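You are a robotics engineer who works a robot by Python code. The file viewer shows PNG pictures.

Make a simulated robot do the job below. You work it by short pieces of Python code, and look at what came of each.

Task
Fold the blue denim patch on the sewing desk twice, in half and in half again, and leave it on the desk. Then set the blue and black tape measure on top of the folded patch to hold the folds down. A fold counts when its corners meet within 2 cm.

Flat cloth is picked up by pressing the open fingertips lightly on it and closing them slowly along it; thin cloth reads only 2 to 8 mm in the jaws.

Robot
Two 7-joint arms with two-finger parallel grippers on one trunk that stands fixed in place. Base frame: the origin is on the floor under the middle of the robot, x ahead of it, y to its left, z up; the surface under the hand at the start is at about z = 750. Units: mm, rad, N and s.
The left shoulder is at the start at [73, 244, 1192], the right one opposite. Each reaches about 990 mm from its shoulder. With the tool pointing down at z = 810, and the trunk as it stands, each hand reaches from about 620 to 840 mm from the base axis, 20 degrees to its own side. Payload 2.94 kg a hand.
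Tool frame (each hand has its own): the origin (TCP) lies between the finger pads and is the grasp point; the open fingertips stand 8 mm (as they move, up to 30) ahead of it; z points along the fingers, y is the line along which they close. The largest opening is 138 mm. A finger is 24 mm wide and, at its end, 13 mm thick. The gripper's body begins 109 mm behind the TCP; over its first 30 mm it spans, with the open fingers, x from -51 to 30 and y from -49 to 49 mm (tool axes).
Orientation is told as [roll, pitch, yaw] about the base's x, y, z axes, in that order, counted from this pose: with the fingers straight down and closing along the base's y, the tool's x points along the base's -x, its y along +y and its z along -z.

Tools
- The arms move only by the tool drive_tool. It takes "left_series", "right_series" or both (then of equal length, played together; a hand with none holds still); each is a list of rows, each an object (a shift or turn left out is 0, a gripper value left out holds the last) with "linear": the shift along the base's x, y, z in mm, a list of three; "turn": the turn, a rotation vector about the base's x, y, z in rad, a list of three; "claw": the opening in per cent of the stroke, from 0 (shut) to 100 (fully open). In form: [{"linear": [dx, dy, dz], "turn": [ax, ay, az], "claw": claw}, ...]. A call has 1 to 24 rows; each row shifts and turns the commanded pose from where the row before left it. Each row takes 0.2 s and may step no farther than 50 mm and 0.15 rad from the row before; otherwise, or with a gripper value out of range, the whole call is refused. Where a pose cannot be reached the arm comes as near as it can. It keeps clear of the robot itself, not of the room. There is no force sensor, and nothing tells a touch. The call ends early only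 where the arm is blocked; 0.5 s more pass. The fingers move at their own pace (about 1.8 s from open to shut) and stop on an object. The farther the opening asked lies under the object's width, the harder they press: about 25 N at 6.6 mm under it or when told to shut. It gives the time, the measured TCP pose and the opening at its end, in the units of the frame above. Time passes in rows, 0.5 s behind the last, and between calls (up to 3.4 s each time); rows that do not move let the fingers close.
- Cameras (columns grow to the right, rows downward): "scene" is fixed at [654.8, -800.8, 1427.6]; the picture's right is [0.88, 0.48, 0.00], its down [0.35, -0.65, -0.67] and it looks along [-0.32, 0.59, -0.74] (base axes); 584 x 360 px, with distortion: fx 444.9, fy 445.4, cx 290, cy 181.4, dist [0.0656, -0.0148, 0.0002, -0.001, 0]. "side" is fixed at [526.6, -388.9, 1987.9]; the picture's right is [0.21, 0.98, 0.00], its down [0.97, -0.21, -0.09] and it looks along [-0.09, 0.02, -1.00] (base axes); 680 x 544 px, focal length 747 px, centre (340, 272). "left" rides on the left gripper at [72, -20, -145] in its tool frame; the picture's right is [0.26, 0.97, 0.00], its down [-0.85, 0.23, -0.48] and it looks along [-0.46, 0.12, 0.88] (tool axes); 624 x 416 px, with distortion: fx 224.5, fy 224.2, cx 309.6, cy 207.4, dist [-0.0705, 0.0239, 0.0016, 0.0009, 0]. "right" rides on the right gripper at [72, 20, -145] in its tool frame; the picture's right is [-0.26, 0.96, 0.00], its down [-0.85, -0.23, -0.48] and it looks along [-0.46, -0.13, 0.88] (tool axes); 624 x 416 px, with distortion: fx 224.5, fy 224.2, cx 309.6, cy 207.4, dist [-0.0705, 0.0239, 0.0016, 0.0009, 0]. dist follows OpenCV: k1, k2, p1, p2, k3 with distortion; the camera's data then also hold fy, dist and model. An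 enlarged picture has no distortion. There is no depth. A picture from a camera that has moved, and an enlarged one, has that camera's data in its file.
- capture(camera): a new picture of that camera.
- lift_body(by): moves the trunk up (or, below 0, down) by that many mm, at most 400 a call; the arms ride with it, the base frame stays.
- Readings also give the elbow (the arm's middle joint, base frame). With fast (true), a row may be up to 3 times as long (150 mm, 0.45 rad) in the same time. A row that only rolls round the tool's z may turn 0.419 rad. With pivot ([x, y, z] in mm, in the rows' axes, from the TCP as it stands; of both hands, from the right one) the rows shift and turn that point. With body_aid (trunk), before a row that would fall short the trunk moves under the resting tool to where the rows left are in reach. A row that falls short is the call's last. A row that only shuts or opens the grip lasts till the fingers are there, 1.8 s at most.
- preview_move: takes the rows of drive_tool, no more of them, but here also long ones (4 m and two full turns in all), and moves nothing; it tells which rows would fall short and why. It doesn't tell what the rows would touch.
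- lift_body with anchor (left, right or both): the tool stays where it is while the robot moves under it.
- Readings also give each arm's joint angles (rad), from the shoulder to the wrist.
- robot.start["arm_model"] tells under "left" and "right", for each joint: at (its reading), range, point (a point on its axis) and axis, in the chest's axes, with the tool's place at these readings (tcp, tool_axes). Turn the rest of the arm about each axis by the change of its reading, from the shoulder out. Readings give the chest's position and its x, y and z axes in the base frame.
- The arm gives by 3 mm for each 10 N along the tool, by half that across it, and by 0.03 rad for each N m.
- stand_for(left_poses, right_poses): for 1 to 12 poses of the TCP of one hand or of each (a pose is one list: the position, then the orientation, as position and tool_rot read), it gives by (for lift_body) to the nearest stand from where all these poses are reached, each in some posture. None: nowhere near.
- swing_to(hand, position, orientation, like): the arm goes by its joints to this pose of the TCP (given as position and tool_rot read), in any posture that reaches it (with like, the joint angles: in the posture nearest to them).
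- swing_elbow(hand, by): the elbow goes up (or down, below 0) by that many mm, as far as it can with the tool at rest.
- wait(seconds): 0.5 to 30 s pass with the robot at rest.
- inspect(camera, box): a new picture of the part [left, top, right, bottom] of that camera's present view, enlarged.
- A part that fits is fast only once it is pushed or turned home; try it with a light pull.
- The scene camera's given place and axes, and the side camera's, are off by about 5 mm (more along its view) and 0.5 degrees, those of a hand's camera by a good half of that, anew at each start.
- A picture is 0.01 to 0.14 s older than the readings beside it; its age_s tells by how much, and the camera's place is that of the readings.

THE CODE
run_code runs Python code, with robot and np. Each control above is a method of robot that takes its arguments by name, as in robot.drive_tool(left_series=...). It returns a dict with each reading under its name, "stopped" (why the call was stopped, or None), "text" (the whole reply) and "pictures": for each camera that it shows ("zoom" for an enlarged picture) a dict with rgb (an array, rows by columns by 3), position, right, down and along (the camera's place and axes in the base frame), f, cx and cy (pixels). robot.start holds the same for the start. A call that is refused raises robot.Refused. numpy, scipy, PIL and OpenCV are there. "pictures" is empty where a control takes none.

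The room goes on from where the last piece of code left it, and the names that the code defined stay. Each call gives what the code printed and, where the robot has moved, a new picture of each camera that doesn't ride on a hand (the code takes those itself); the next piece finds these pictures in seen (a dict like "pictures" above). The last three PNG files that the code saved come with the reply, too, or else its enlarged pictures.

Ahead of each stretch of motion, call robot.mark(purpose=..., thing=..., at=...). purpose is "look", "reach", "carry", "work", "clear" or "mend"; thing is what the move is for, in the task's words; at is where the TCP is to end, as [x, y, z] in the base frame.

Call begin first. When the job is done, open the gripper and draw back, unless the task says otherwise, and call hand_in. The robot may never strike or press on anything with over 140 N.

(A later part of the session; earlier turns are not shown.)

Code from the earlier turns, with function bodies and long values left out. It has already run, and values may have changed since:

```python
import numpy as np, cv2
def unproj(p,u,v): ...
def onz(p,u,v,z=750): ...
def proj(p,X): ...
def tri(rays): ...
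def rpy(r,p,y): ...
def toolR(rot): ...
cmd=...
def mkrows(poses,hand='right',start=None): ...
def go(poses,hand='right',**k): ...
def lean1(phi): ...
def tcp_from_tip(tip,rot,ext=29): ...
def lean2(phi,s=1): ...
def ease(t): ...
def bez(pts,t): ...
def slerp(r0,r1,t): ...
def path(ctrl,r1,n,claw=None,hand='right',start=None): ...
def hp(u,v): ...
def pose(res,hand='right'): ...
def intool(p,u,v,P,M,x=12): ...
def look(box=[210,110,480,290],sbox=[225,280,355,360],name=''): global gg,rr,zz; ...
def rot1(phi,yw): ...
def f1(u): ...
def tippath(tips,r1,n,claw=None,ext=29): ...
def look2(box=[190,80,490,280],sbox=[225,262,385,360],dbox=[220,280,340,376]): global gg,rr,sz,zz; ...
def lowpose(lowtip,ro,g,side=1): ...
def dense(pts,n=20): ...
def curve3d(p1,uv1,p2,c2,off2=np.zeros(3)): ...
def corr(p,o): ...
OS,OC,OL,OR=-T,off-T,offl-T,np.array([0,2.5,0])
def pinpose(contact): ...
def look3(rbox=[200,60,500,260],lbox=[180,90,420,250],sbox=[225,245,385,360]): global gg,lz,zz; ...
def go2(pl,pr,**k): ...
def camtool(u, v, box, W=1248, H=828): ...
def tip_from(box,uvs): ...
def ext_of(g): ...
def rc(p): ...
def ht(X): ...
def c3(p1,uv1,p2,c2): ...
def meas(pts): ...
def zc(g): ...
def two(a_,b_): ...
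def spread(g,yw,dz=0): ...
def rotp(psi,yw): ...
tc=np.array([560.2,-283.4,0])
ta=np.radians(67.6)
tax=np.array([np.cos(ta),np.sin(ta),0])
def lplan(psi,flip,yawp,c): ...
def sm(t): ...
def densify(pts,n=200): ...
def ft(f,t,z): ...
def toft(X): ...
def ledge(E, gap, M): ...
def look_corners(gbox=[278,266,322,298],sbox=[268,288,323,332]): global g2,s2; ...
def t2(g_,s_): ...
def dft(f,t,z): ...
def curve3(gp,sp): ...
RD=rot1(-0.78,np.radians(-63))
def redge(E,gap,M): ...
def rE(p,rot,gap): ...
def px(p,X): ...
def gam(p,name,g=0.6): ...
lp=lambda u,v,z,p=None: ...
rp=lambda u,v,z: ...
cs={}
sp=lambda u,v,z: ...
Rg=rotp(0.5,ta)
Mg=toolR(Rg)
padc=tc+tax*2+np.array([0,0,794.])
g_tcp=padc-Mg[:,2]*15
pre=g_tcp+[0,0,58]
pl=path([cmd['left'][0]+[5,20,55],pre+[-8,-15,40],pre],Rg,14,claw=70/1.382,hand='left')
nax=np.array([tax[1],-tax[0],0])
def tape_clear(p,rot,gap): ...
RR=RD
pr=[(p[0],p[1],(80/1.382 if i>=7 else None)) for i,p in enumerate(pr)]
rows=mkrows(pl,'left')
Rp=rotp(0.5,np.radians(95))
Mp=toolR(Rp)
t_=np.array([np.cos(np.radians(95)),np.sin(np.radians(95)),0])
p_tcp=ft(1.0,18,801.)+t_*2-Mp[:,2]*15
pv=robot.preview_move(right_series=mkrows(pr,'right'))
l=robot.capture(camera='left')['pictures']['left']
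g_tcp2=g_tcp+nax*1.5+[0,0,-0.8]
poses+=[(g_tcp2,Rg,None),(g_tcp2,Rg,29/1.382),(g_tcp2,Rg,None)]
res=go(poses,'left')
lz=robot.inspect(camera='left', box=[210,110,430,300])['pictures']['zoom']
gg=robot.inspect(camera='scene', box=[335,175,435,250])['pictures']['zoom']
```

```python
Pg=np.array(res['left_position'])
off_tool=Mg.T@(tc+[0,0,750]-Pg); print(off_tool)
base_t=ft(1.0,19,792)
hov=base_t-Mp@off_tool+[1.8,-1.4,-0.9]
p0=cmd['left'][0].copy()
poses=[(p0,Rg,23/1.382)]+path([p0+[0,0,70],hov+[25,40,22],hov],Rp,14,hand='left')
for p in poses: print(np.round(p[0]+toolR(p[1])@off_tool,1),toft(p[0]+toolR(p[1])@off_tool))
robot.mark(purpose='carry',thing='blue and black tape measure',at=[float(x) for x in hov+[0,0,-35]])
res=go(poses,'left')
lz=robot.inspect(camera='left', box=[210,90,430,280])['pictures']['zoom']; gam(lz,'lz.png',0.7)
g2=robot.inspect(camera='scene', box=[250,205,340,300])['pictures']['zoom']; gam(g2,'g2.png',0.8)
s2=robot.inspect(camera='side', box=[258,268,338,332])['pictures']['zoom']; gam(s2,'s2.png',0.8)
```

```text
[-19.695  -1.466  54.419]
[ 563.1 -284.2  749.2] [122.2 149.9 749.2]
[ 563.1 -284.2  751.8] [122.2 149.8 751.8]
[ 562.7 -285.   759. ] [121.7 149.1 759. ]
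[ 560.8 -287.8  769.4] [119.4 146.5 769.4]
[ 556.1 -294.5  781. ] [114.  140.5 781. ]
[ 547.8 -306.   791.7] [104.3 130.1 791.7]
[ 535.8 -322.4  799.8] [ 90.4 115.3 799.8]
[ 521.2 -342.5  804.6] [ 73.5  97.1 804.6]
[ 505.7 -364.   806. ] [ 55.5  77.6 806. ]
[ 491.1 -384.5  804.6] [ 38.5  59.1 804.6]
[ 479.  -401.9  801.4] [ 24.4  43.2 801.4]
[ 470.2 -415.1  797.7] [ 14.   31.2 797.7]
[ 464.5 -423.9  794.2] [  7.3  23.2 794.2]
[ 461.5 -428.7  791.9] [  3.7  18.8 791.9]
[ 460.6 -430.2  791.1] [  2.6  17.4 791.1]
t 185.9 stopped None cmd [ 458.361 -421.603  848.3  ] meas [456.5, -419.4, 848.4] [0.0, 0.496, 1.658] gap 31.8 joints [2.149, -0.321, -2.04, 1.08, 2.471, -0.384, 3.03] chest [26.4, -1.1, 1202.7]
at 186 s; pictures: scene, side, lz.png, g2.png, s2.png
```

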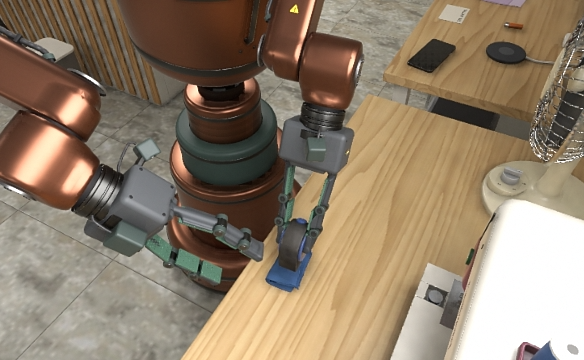

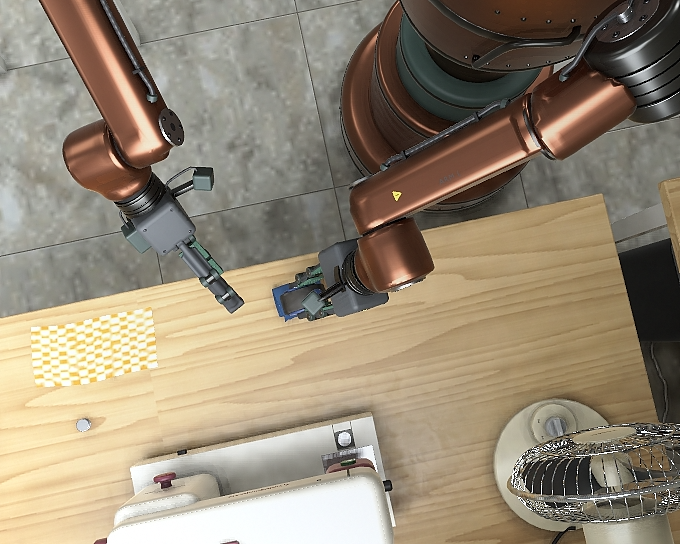

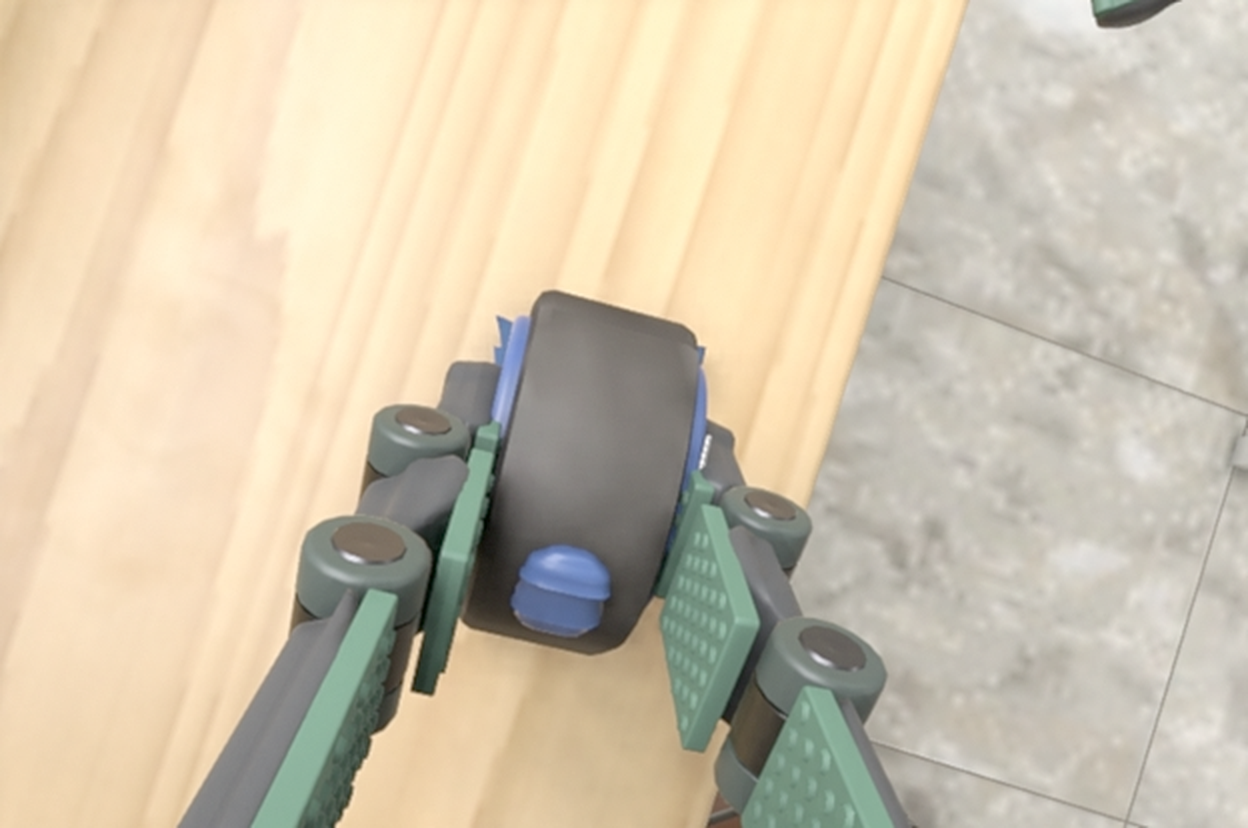

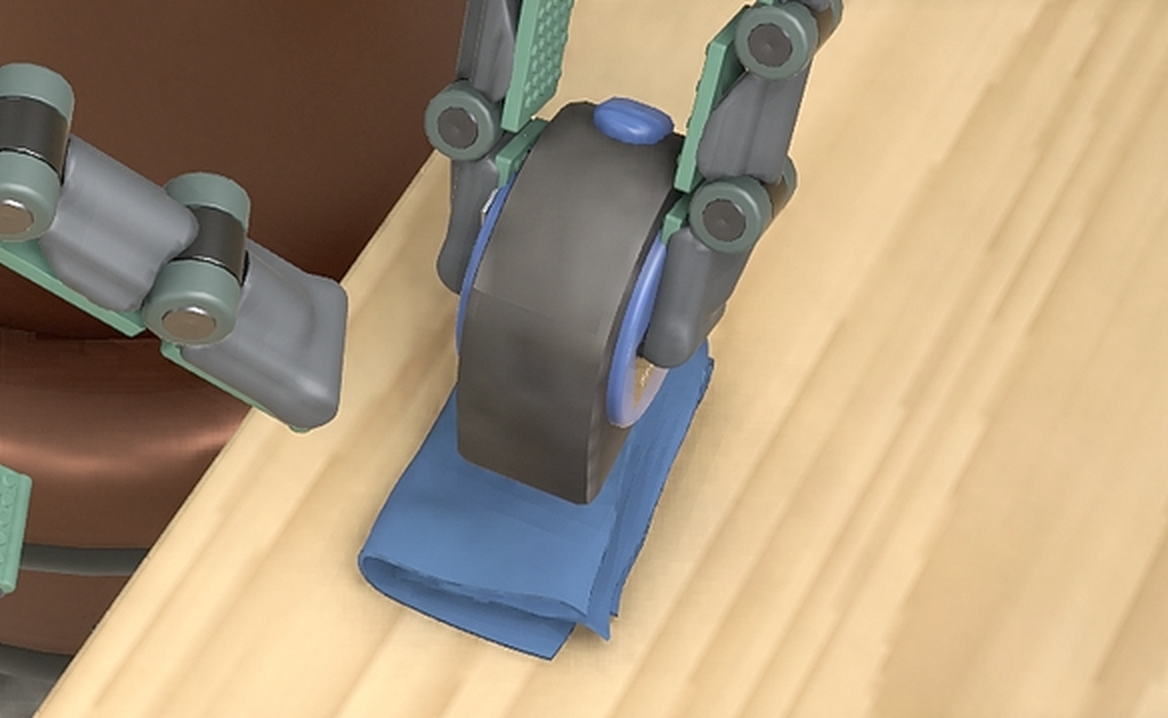

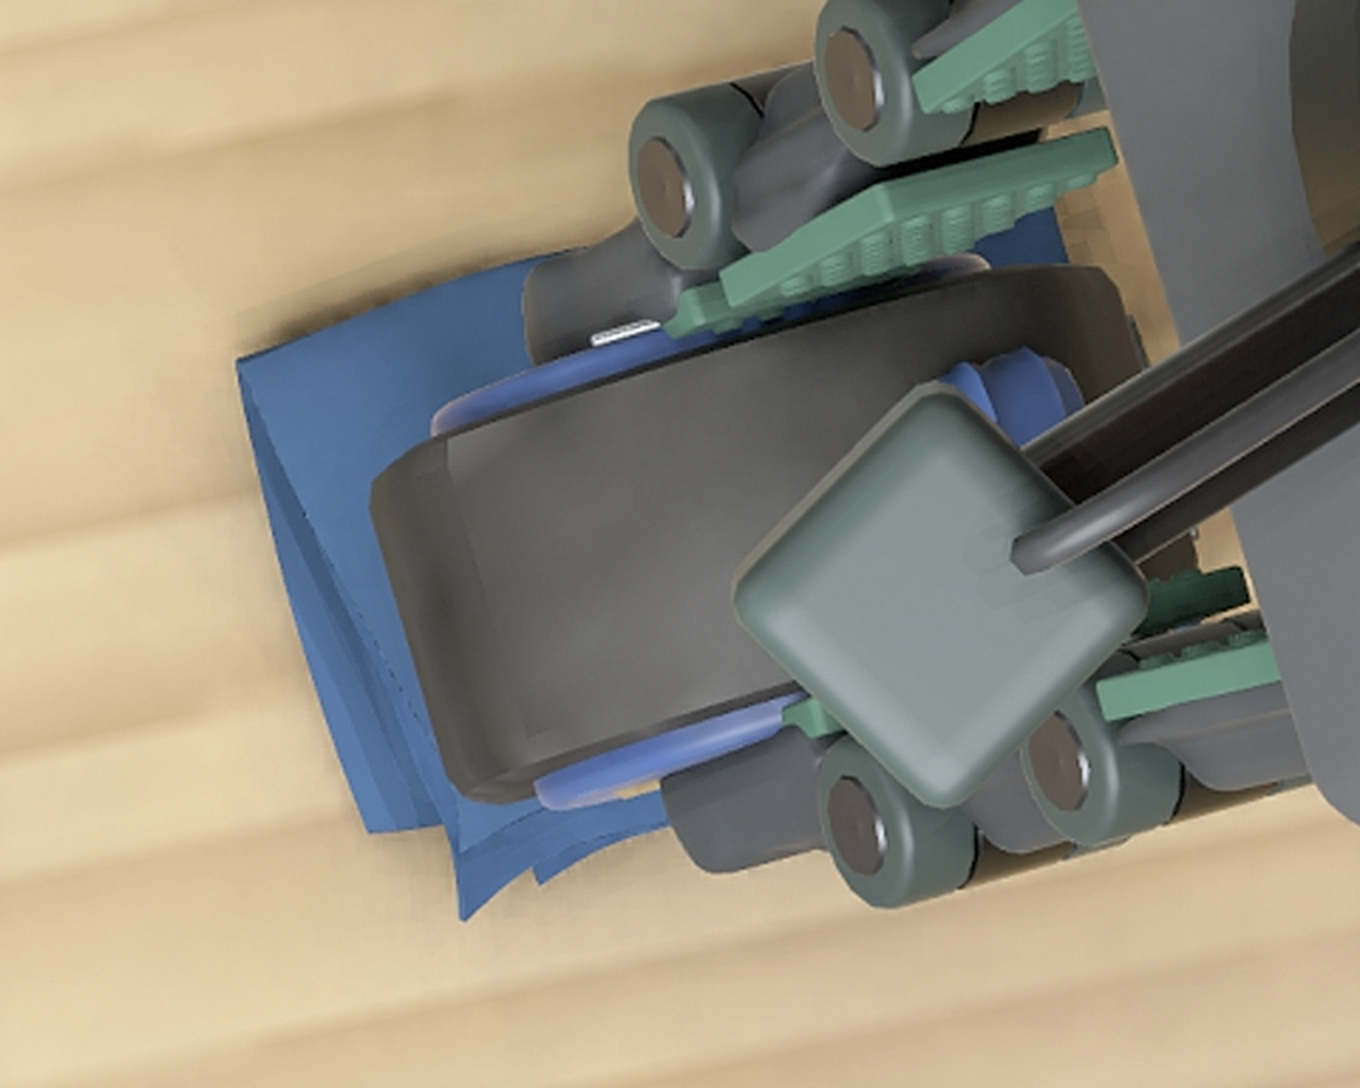

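```python
print(t2((460,457),(369,497)),t2((588,505),(460,796)))
Pl=np.array(res['left_position']); print(toft(Pl+Mp@off_tool))
print('far end',sp(1130,320,805))
p0=cmd['left'][0].copy()
poses=path([p0+dft(0,0,-20),p0+dft(-3.5,-1.5,-32.5)],Rp,9,hand='left')
pv=robot.preview_move(left_series=mkrows(poses+[(poses[-1][0]+[0,0,-3],Rp),(poses[-1][0]+t_*25+[0,0,60],Rp)],'left')); print(pv['text'])
print(res['text'][:900])
```

```text
(array([-18.1, -16.3, 799.6]), np.float64(0.3)) (array([ 11.4, -17.2, 799.3]), np.float64(0.5))
[  1.   19.8 791.2]
far end [-10.5  56.3 805. ]
every row is in reach
time_s: 185.9
left_position: [456.5, -419.4, 848.4]
left_tool_rot: [0.0, 0.496, 1.658]
left_finger_gap: 31.8
left_joint angles: [2.149, -0.321, -2.04, 1.08, 2.471, -0.384, 3.03]
left_elbow: [320.5, -33.3, 1281.5]
right_position: [408.1, -544.0, 900.2]
right_tool_rot: [0.78, 0.004, -1.108]
right_finger_gap: 79.5
right_joint angles: [-1.168, 1.518, 0.723, 2.145, 1.918, -0.377, 0.998]
right_elbow: [-61.2, -610.3, 1264.4]
left joints allow a turn about the tool's z of: [6.283, -0.175]
trunk travel left (down, up): [-373.0, 361.0]
chest position: [26.4, -1.1, 1202.7]
chest axes: [[0.9974, 0.0001, -0.0714], [0.0, 1.0, 0.0011], [0.0714, -0.0011, 0.9974]]
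at 186 s; pictures: scene, side
```

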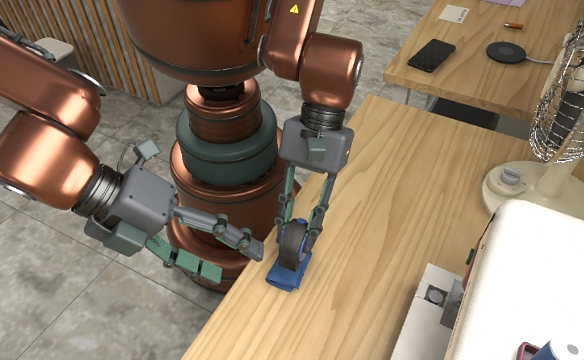

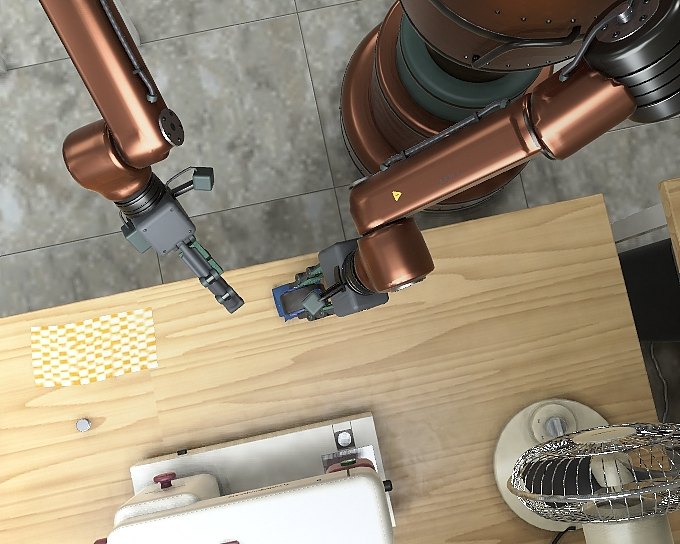

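```python
poses=path([p0+dft(0.5,0,-22),p0+dft(-2.8,-1.8,-33.8)],Rp,10,hand='left')
robot.mark(purpose='carry',thing='blue and black tape measure',at=[float(x) for x in poses[-1][0]])
res=go(poses,'left')
Pl=np.array(res['left_position']); print(toft(Pl+Mp@off_tool))
g2=robot.inspect(camera='scene', box=[255,240,325,302])['pictures']['zoom']; gam(g2,'g2.png',0.8)
s2=robot.inspect(camera='side', box=[258,268,338,332])['pictures']['zoom']; gam(s2,'s2.png',0.8)
r=robot.capture(camera='right')['pictures']['right']
c=proj(r,ft(-5,10,770)); print(c)
zz=robot.inspect(camera='right', box=[int(c[0])-55,int(c[1])-40,int(c[0])+55,int(c[1])+40])['pictures']['zoom']; gam(zz,'zr.png',0.7)
```

```text
t 188.0 stopped None cmd [ 455.801 -423.731  814.5  ] meas [453.7, -421.4, 815.5] [0.0, 0.496, 1.658] gap 31.8 joints [2.079, -0.37, -2.079, 1.023, 2.449, -0.367, 3.028] chest [26.4, -1.0, 1202.7]
[ -2.   18.2 758.3]
[269.998  99.097]
at 188 s; pictures: scene, side, g2.png, s2.png, zr.png
```

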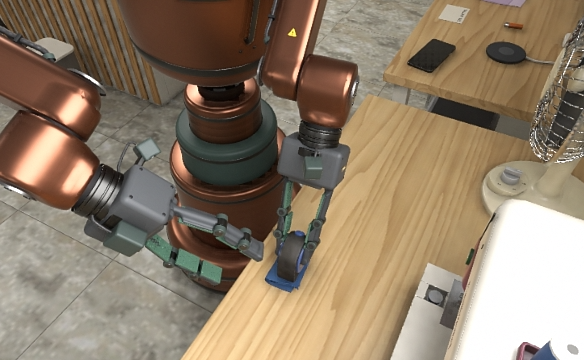

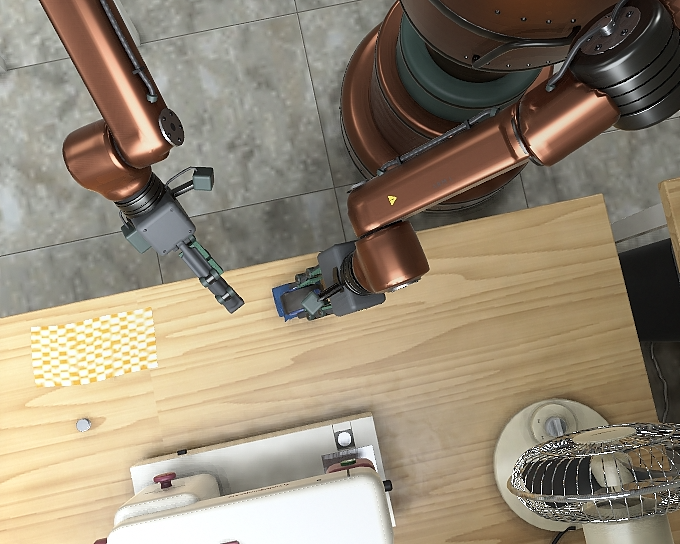

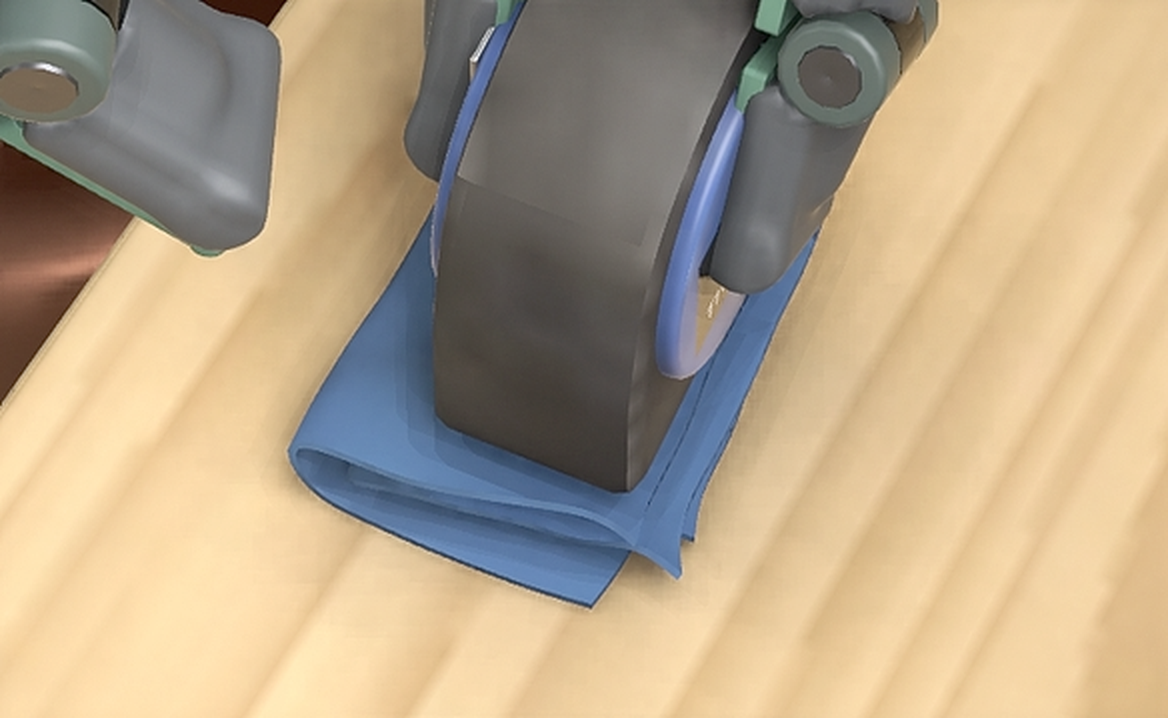

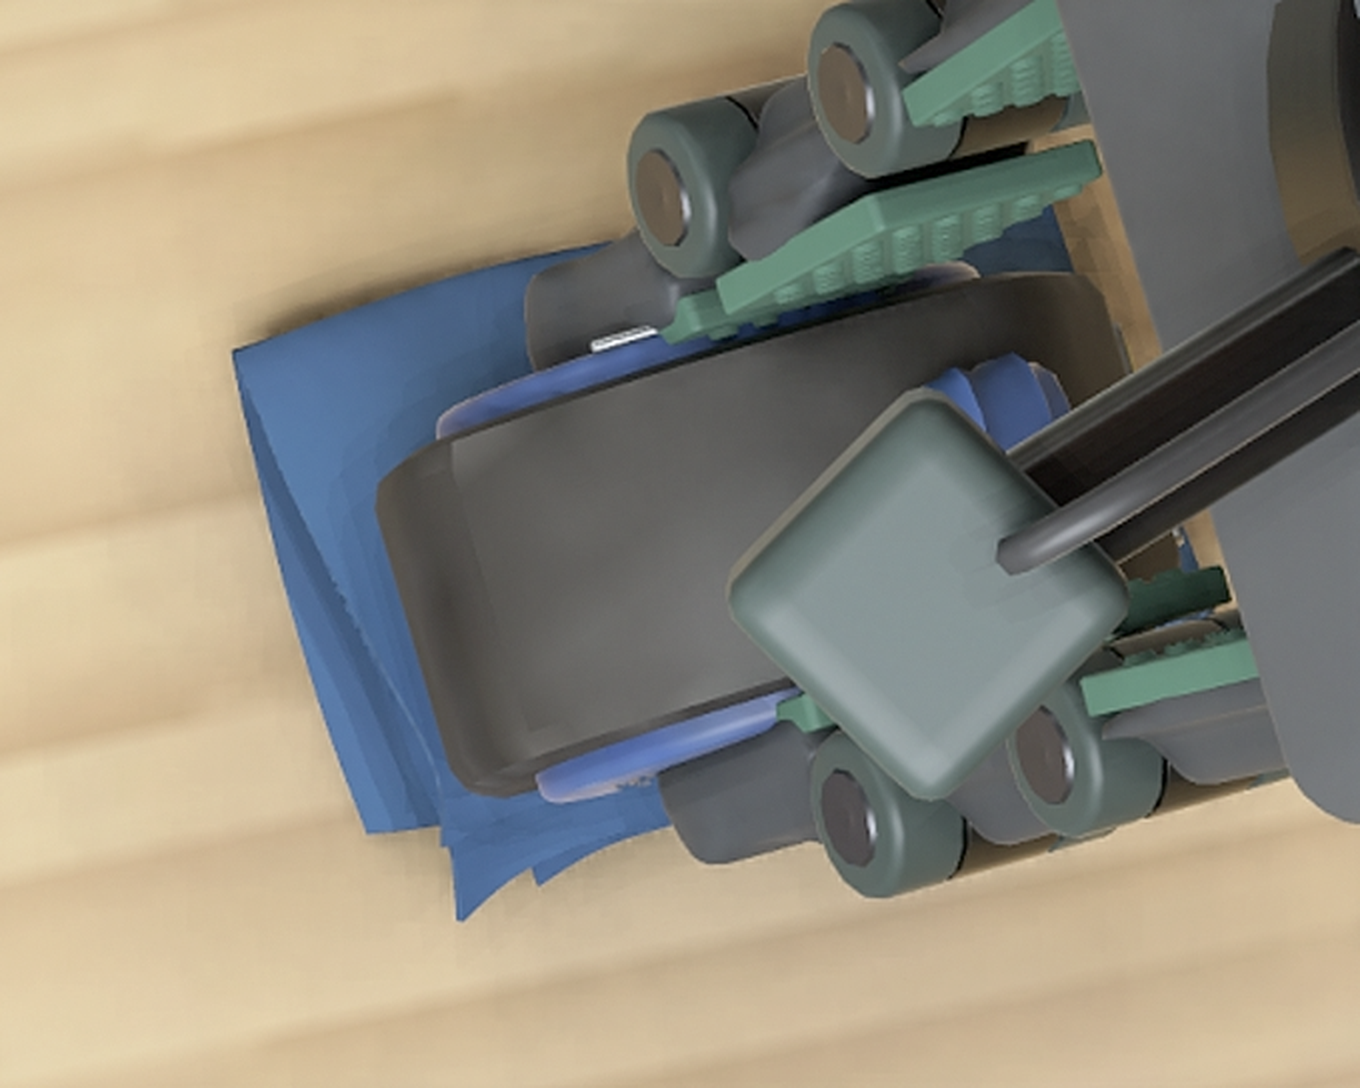

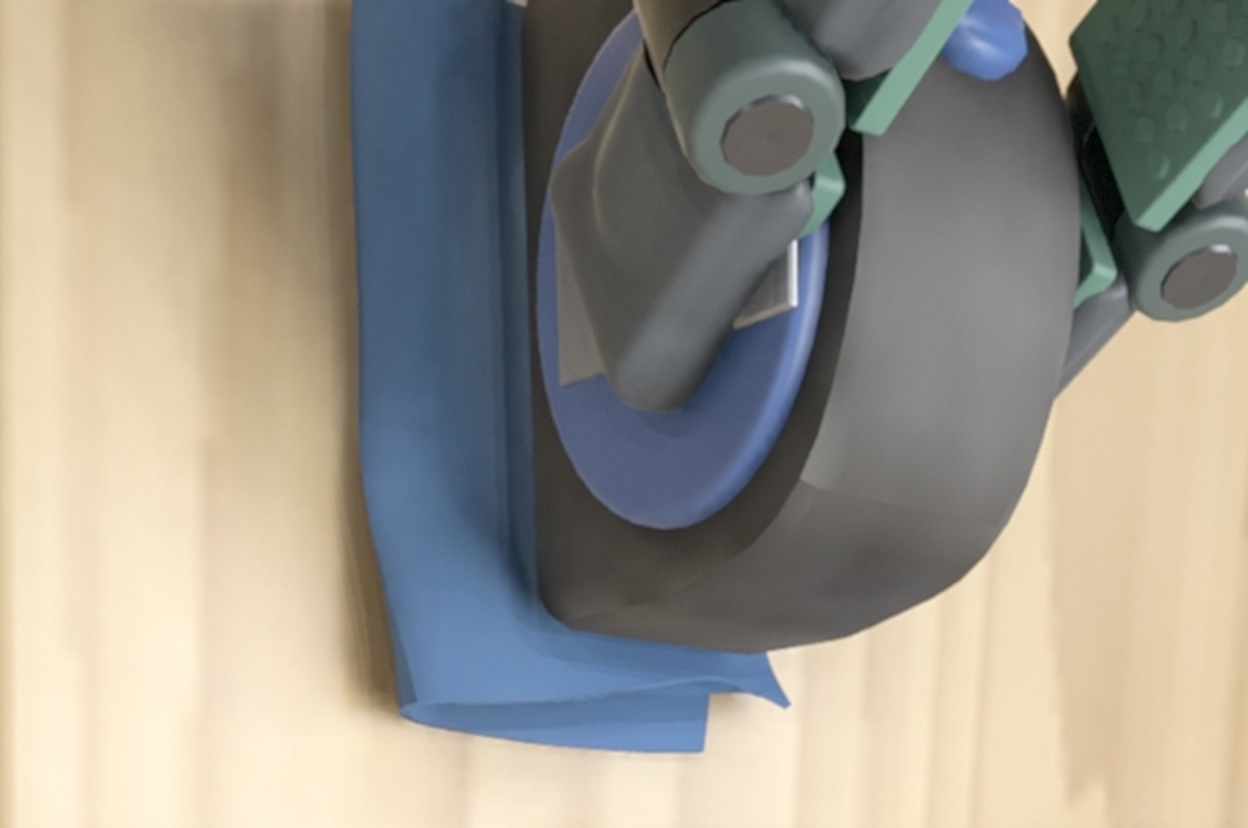

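```python
print('base corners',t2((437,420),(378,497)),t2((628,491),(462,790)))
# same corner when it stood on the desk (scene picture at the grip)
X=tc-tax*36+nax*15
for z in (750,754,758): print(z,px(corr(gg,OC),X+[0,0,z]))
o,d=unproj(corr(gg,OC),*hp(490,652))
for z in (750,754,758):
    Y=o+d*(z-o[2])/d[2]; print(z,((Y-tc)@tax).round(1),((Y-tc)@nax).round(1))
X,e=tri([unproj(rc(zz),*hp(548,612)),unproj(corr(g2,OC),*hp(437,420))]); print(toft(X),e)
for n,g_,s_ in [('A',(634,545),(443,847)),('B',(680,577),(460,921)),('C',(694,540),(538,885)),('D',(592,606),(367,833))]:
    cs[n],e=t2(g_,s_); print(n,cs[n],e)
print(np.linalg.norm(cs['C']-cs['D']))
```

```text
base corners (array([-20.5, -17.5, 766. ]), np.float64(0.2)) (array([  9.2, -18.7, 766.9]), np.float64(0.5))
750 [477. 680.]
754 [480. 668.]
758 [483. 656.]
750 -29.5 12.0
754 -31.9 13.6
758 -34.3 15.1
[-20.3 -14.3 763.8] [np.float64(1.9284620683372358), np.float64(1.9284620683373863)]
A [ 12.6 -22.8 760.3] 0.3
B [ 19.9 -23.7 757.4] 0.2
C [ 19.  -15.6 754. ] 0.2
D [  8.7 -29.8 752. ] 0.1
17.65587720845385
at 188 s; pictures: none, as the robot has not moved
```

```python
p0=cmd['left'][0].copy()
pd=p0+[0,0,-1.7]
poses=[(p0+[0,0,-1.0],Rp,None),(pd,Rp,None),(pd,Rp,None),(pd,Rp,68/1.382)]
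end=pd+t_*110+[0,0,125]
back=path([pd+t_*12+[0,0,75],end],Rp,11,hand='left',start=(pd,Rp))
pv=robot.preview_move(left_series=mkrows(poses+back,'left')); print(pv['text'])
robot.mark(purpose='clear',thing='blue and black tape measure',at=[float(x) for x in end])
if pv['text'].startswith('every'):
    res=go(poses+back,'left')
    g2=robot.inspect(camera='scene', box=[250,220,335,302])['pictures']['zoom']; gam(g2,'g2.png',0.8)
    s2=robot.inspect(camera='side', box=[258,268,338,332])['pictures']['zoom']; gam(s2,'s2.png',0.8)
    l=robot.capture(camera='left')['pictures']['left']
    c=proj(l,ft(-5,20,775)); print(c)
    lz=robot.inspect(camera='left', box=[int(c[0])-55,max(0,int(c[1])-40),int(c[0])+55,int(c[1])+40])['pictures']['zoom']; gam(lz,'lz.png',0.7)
```

```text
every row is in reach
t 192.1 stopped None cmd [ 446.214 -314.15   937.8  ] meas [444.0, -313.1, 939.4] [-0.002, 0.498, 1.658] gap 67.6 joints [2.417, 0.002, -2.051, 1.627, 2.585, -0.197, 3.012] chest [26.2, -0.6, 1202.7]
[315.19  128.295]
at 192 s; pictures: scene, side, g2.png, s2.png, lz.png
```

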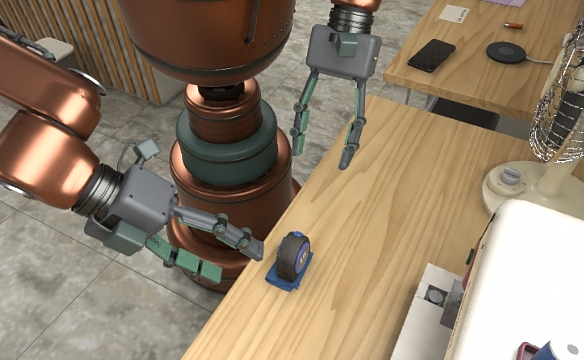

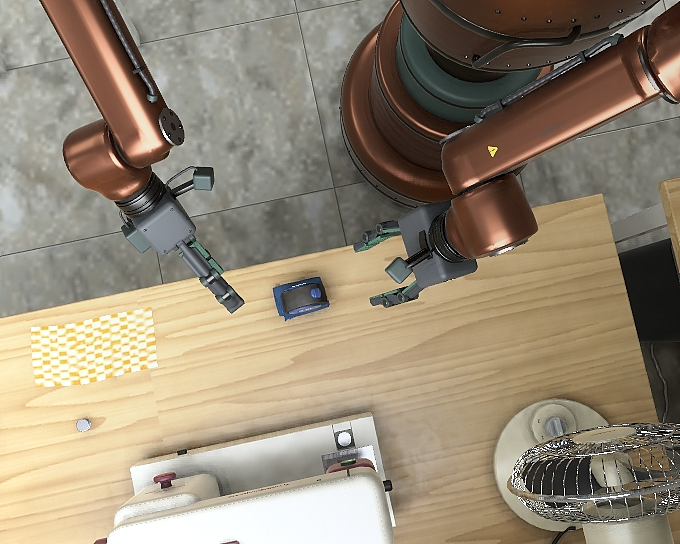

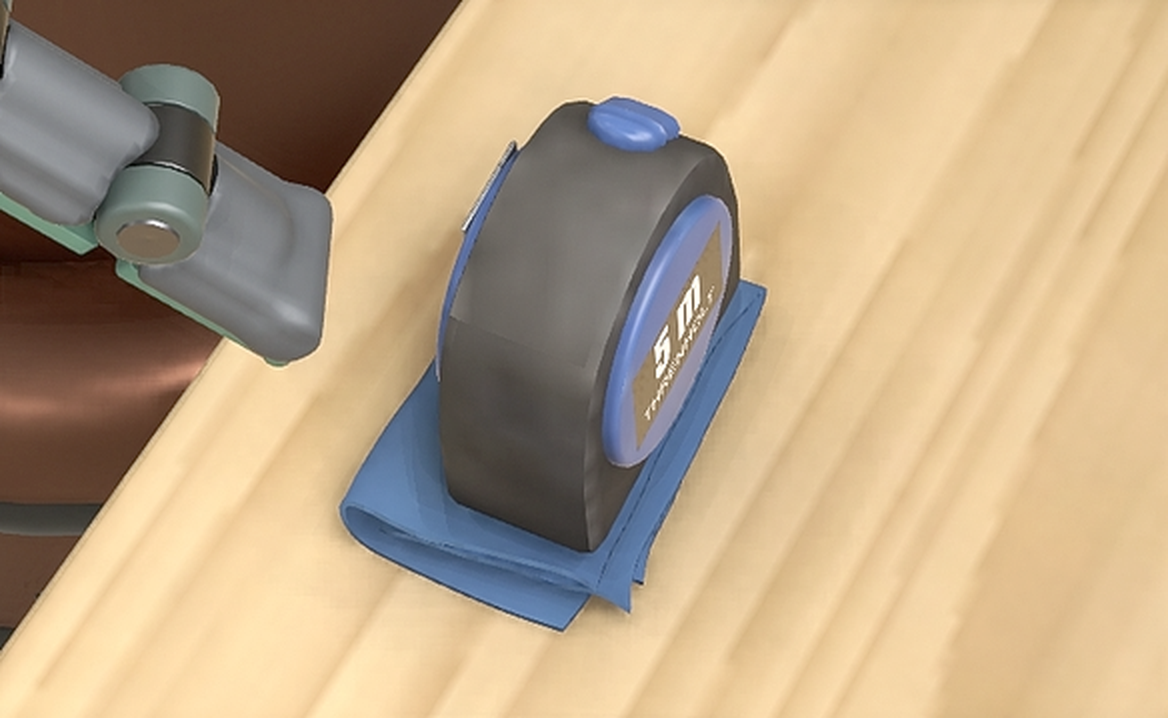

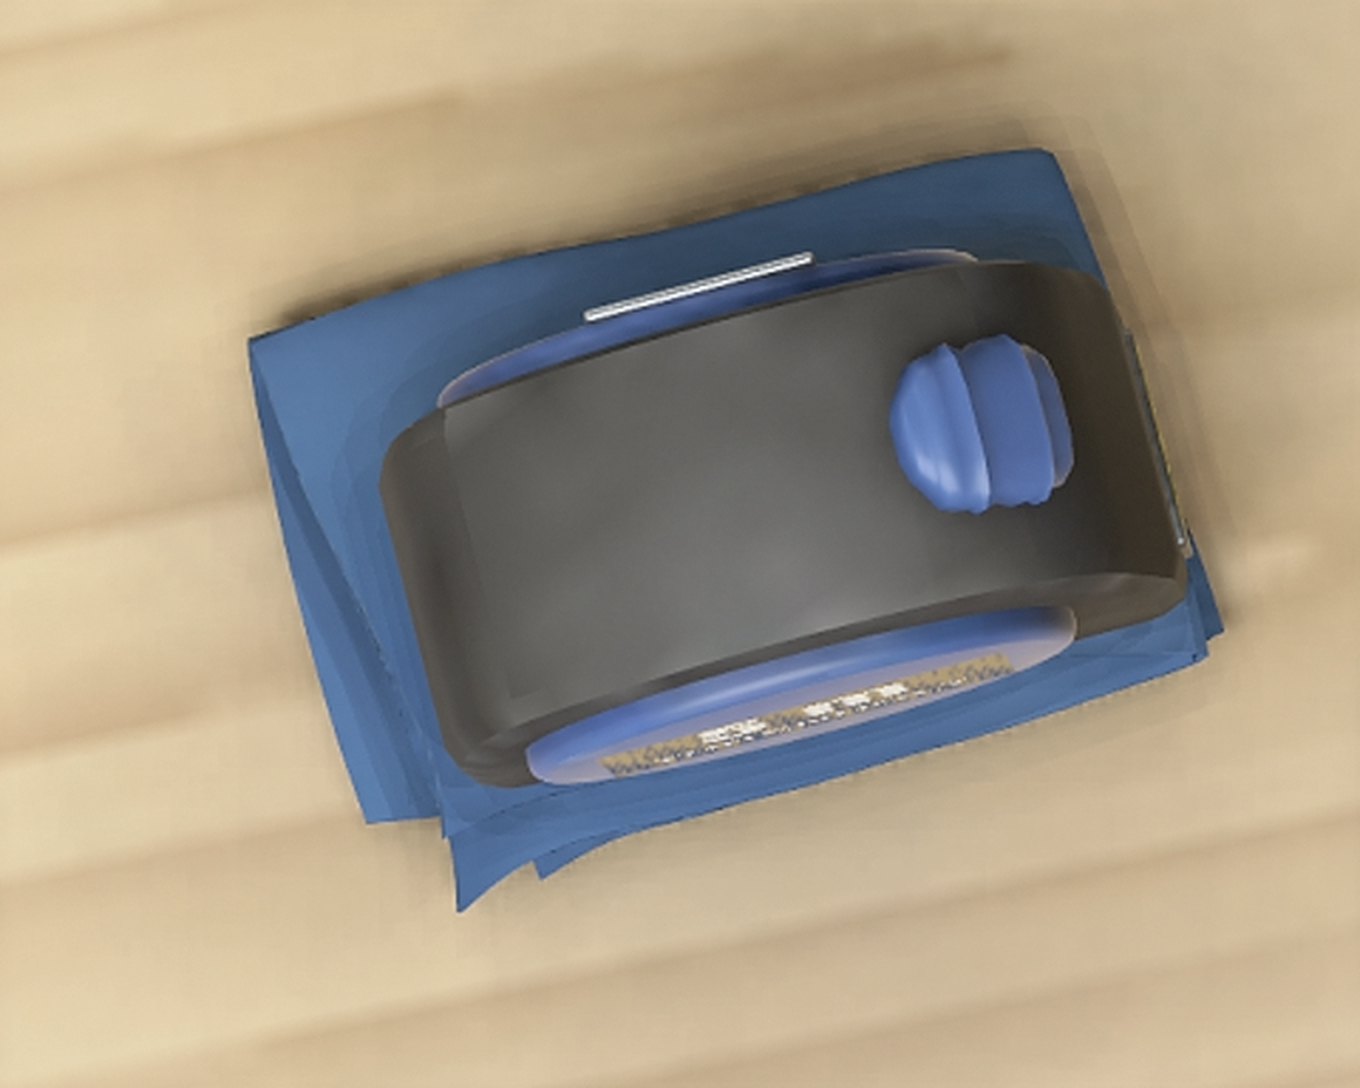

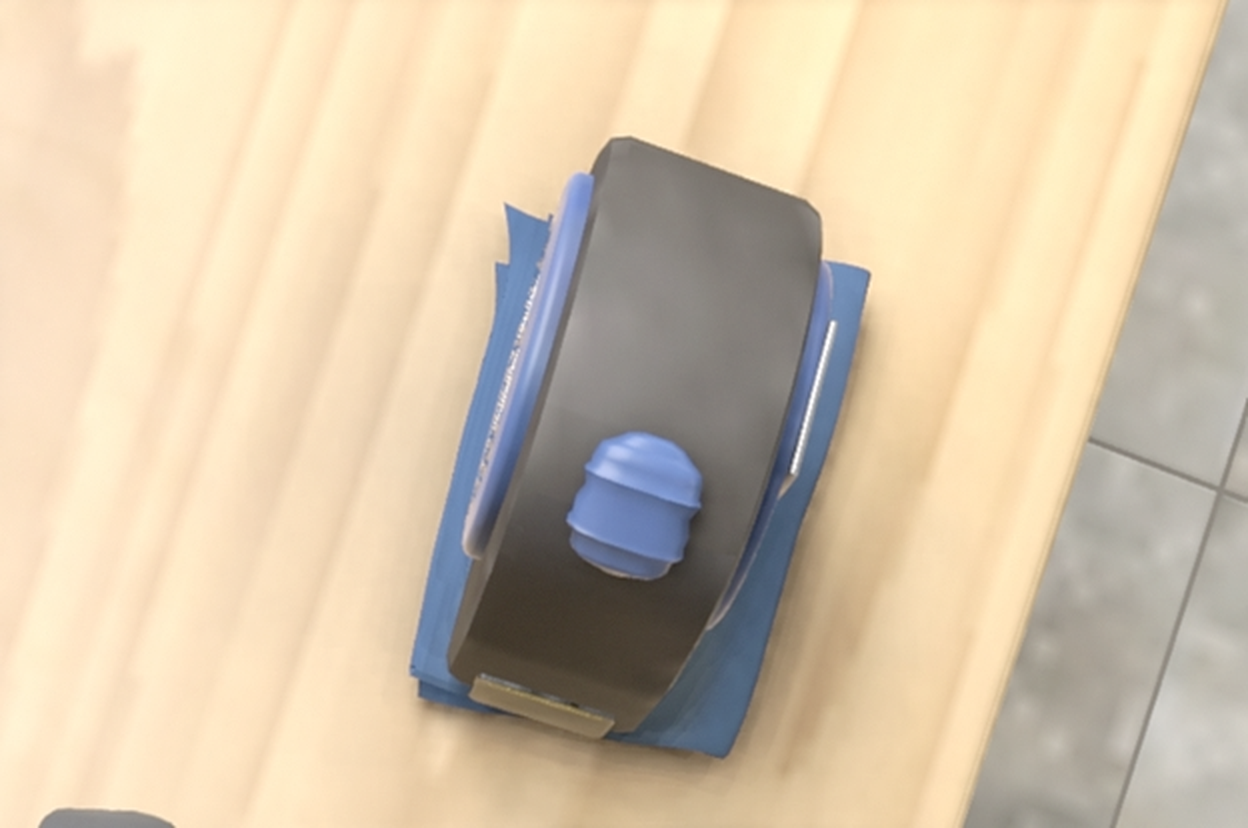

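```python
for n,g_,s_ in [('A',(594,585),(443,838)),('B',(630,612),(459,912)),('C',(644,583),(541,880)),('D',(563,630),(366,824))]:
    cs[n],e=t2(g_,s_); print(n,cs[n],e)
for a,b in ['AB','DC','AD','BC','AC','BD']: print(a,b,np.linalg.norm(cs[a]-cs[b]).round(1))
sA=s2
res=robot.wait(seconds=4)
s2=robot.inspect(camera='side', box=[258,268,338,332])['pictures']['zoom']; gam(s2,'s2.png',0.8)
a=cv2.cvtColor(sA['rgb'],cv2.COLOR_RGB2GRAY).astype(np.float32); b=cv2.cvtColor(s2['rgb'],cv2.COLOR_RGB2GRAY).astype(np.float32)
print('shift tape',cv2.phaseCorrelate(a[130:290,420:560],b[130:290,420:560]),'corners',cv2.phaseCorrelate(a[380:470,160:300],b[380:470,160:300]))
r=robot.capture(camera='right')['pictures']['right']
c=proj(r,ft(-5,10,780))
zz=robot.inspect(camera='right', box=[int(c[0])-70,int(c[1])-55,int(c[0])+70,int(c[1])+45])['pictures']['zoom']; gam(zz,'zr.png',0.7)
```

```text
A [ 11.6 -22.6 760.2] 0.5
B [ 19.  -23.5 756.6] 0.2
C [ 18.6 -15.2 753.4] 0.1
D [  7.8 -29.6 752.5] 0.3
A B 8.3
D C 18.0
A D 11.1
B C 8.9
A C 12.2
B D 13.4
shift tape ((0.02298992694829849, -0.04547462129757207), 0.96196538872189) corners ((0.0031368005658407583, 0.0075623074035320315), 0.9766807850496269)
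at 196 s; pictures: scene, side, s2.png, zr.png
```

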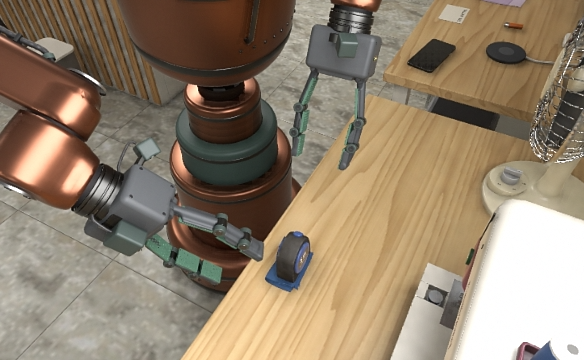

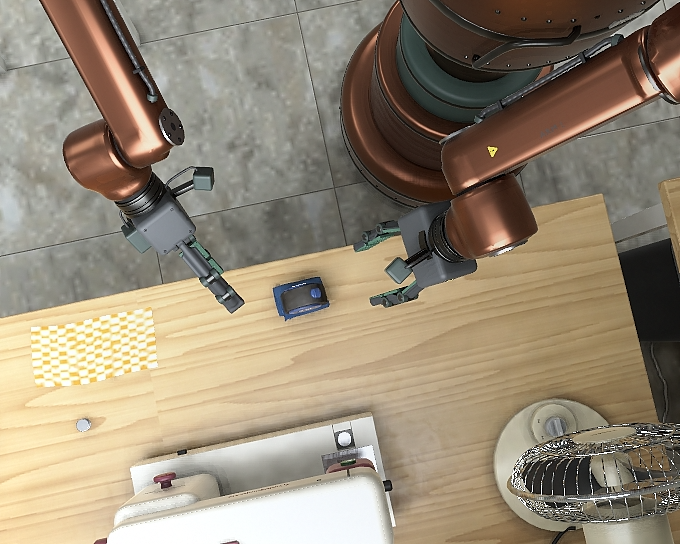

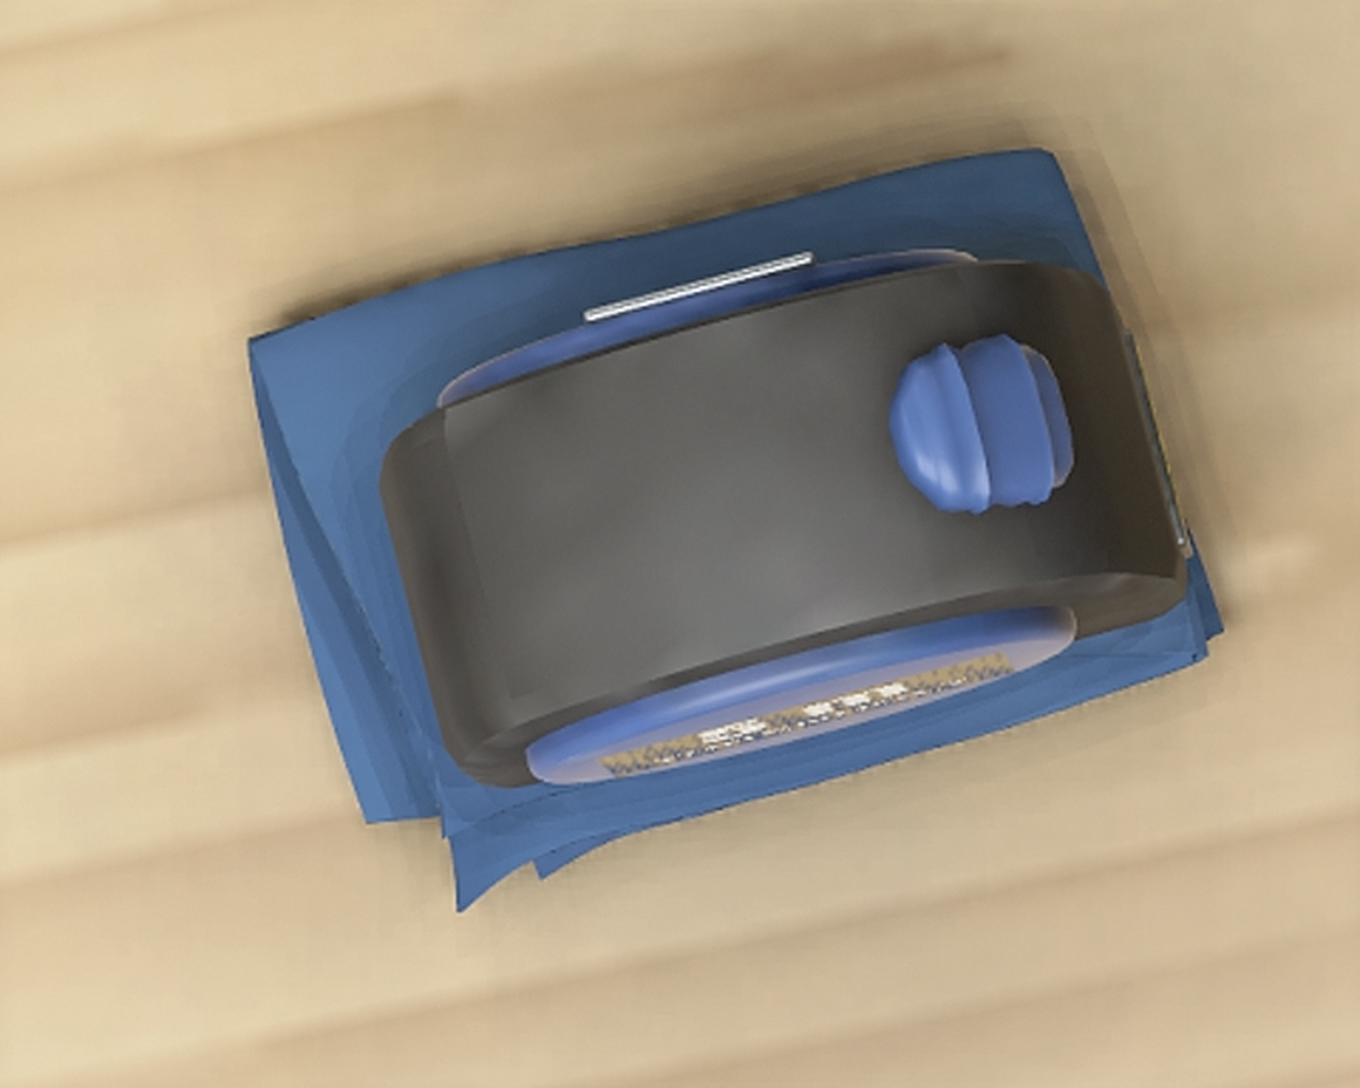

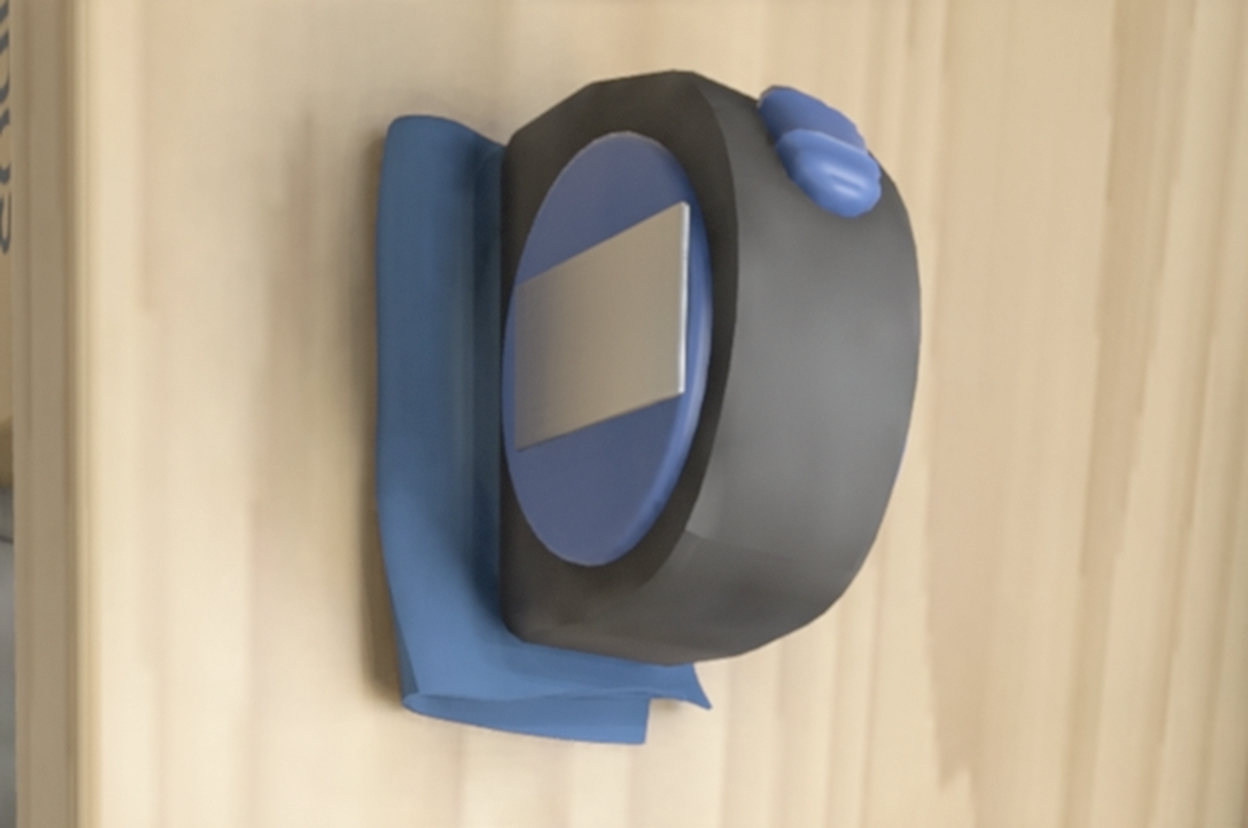

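Request:
hand_in()

```text
Handed in.
```

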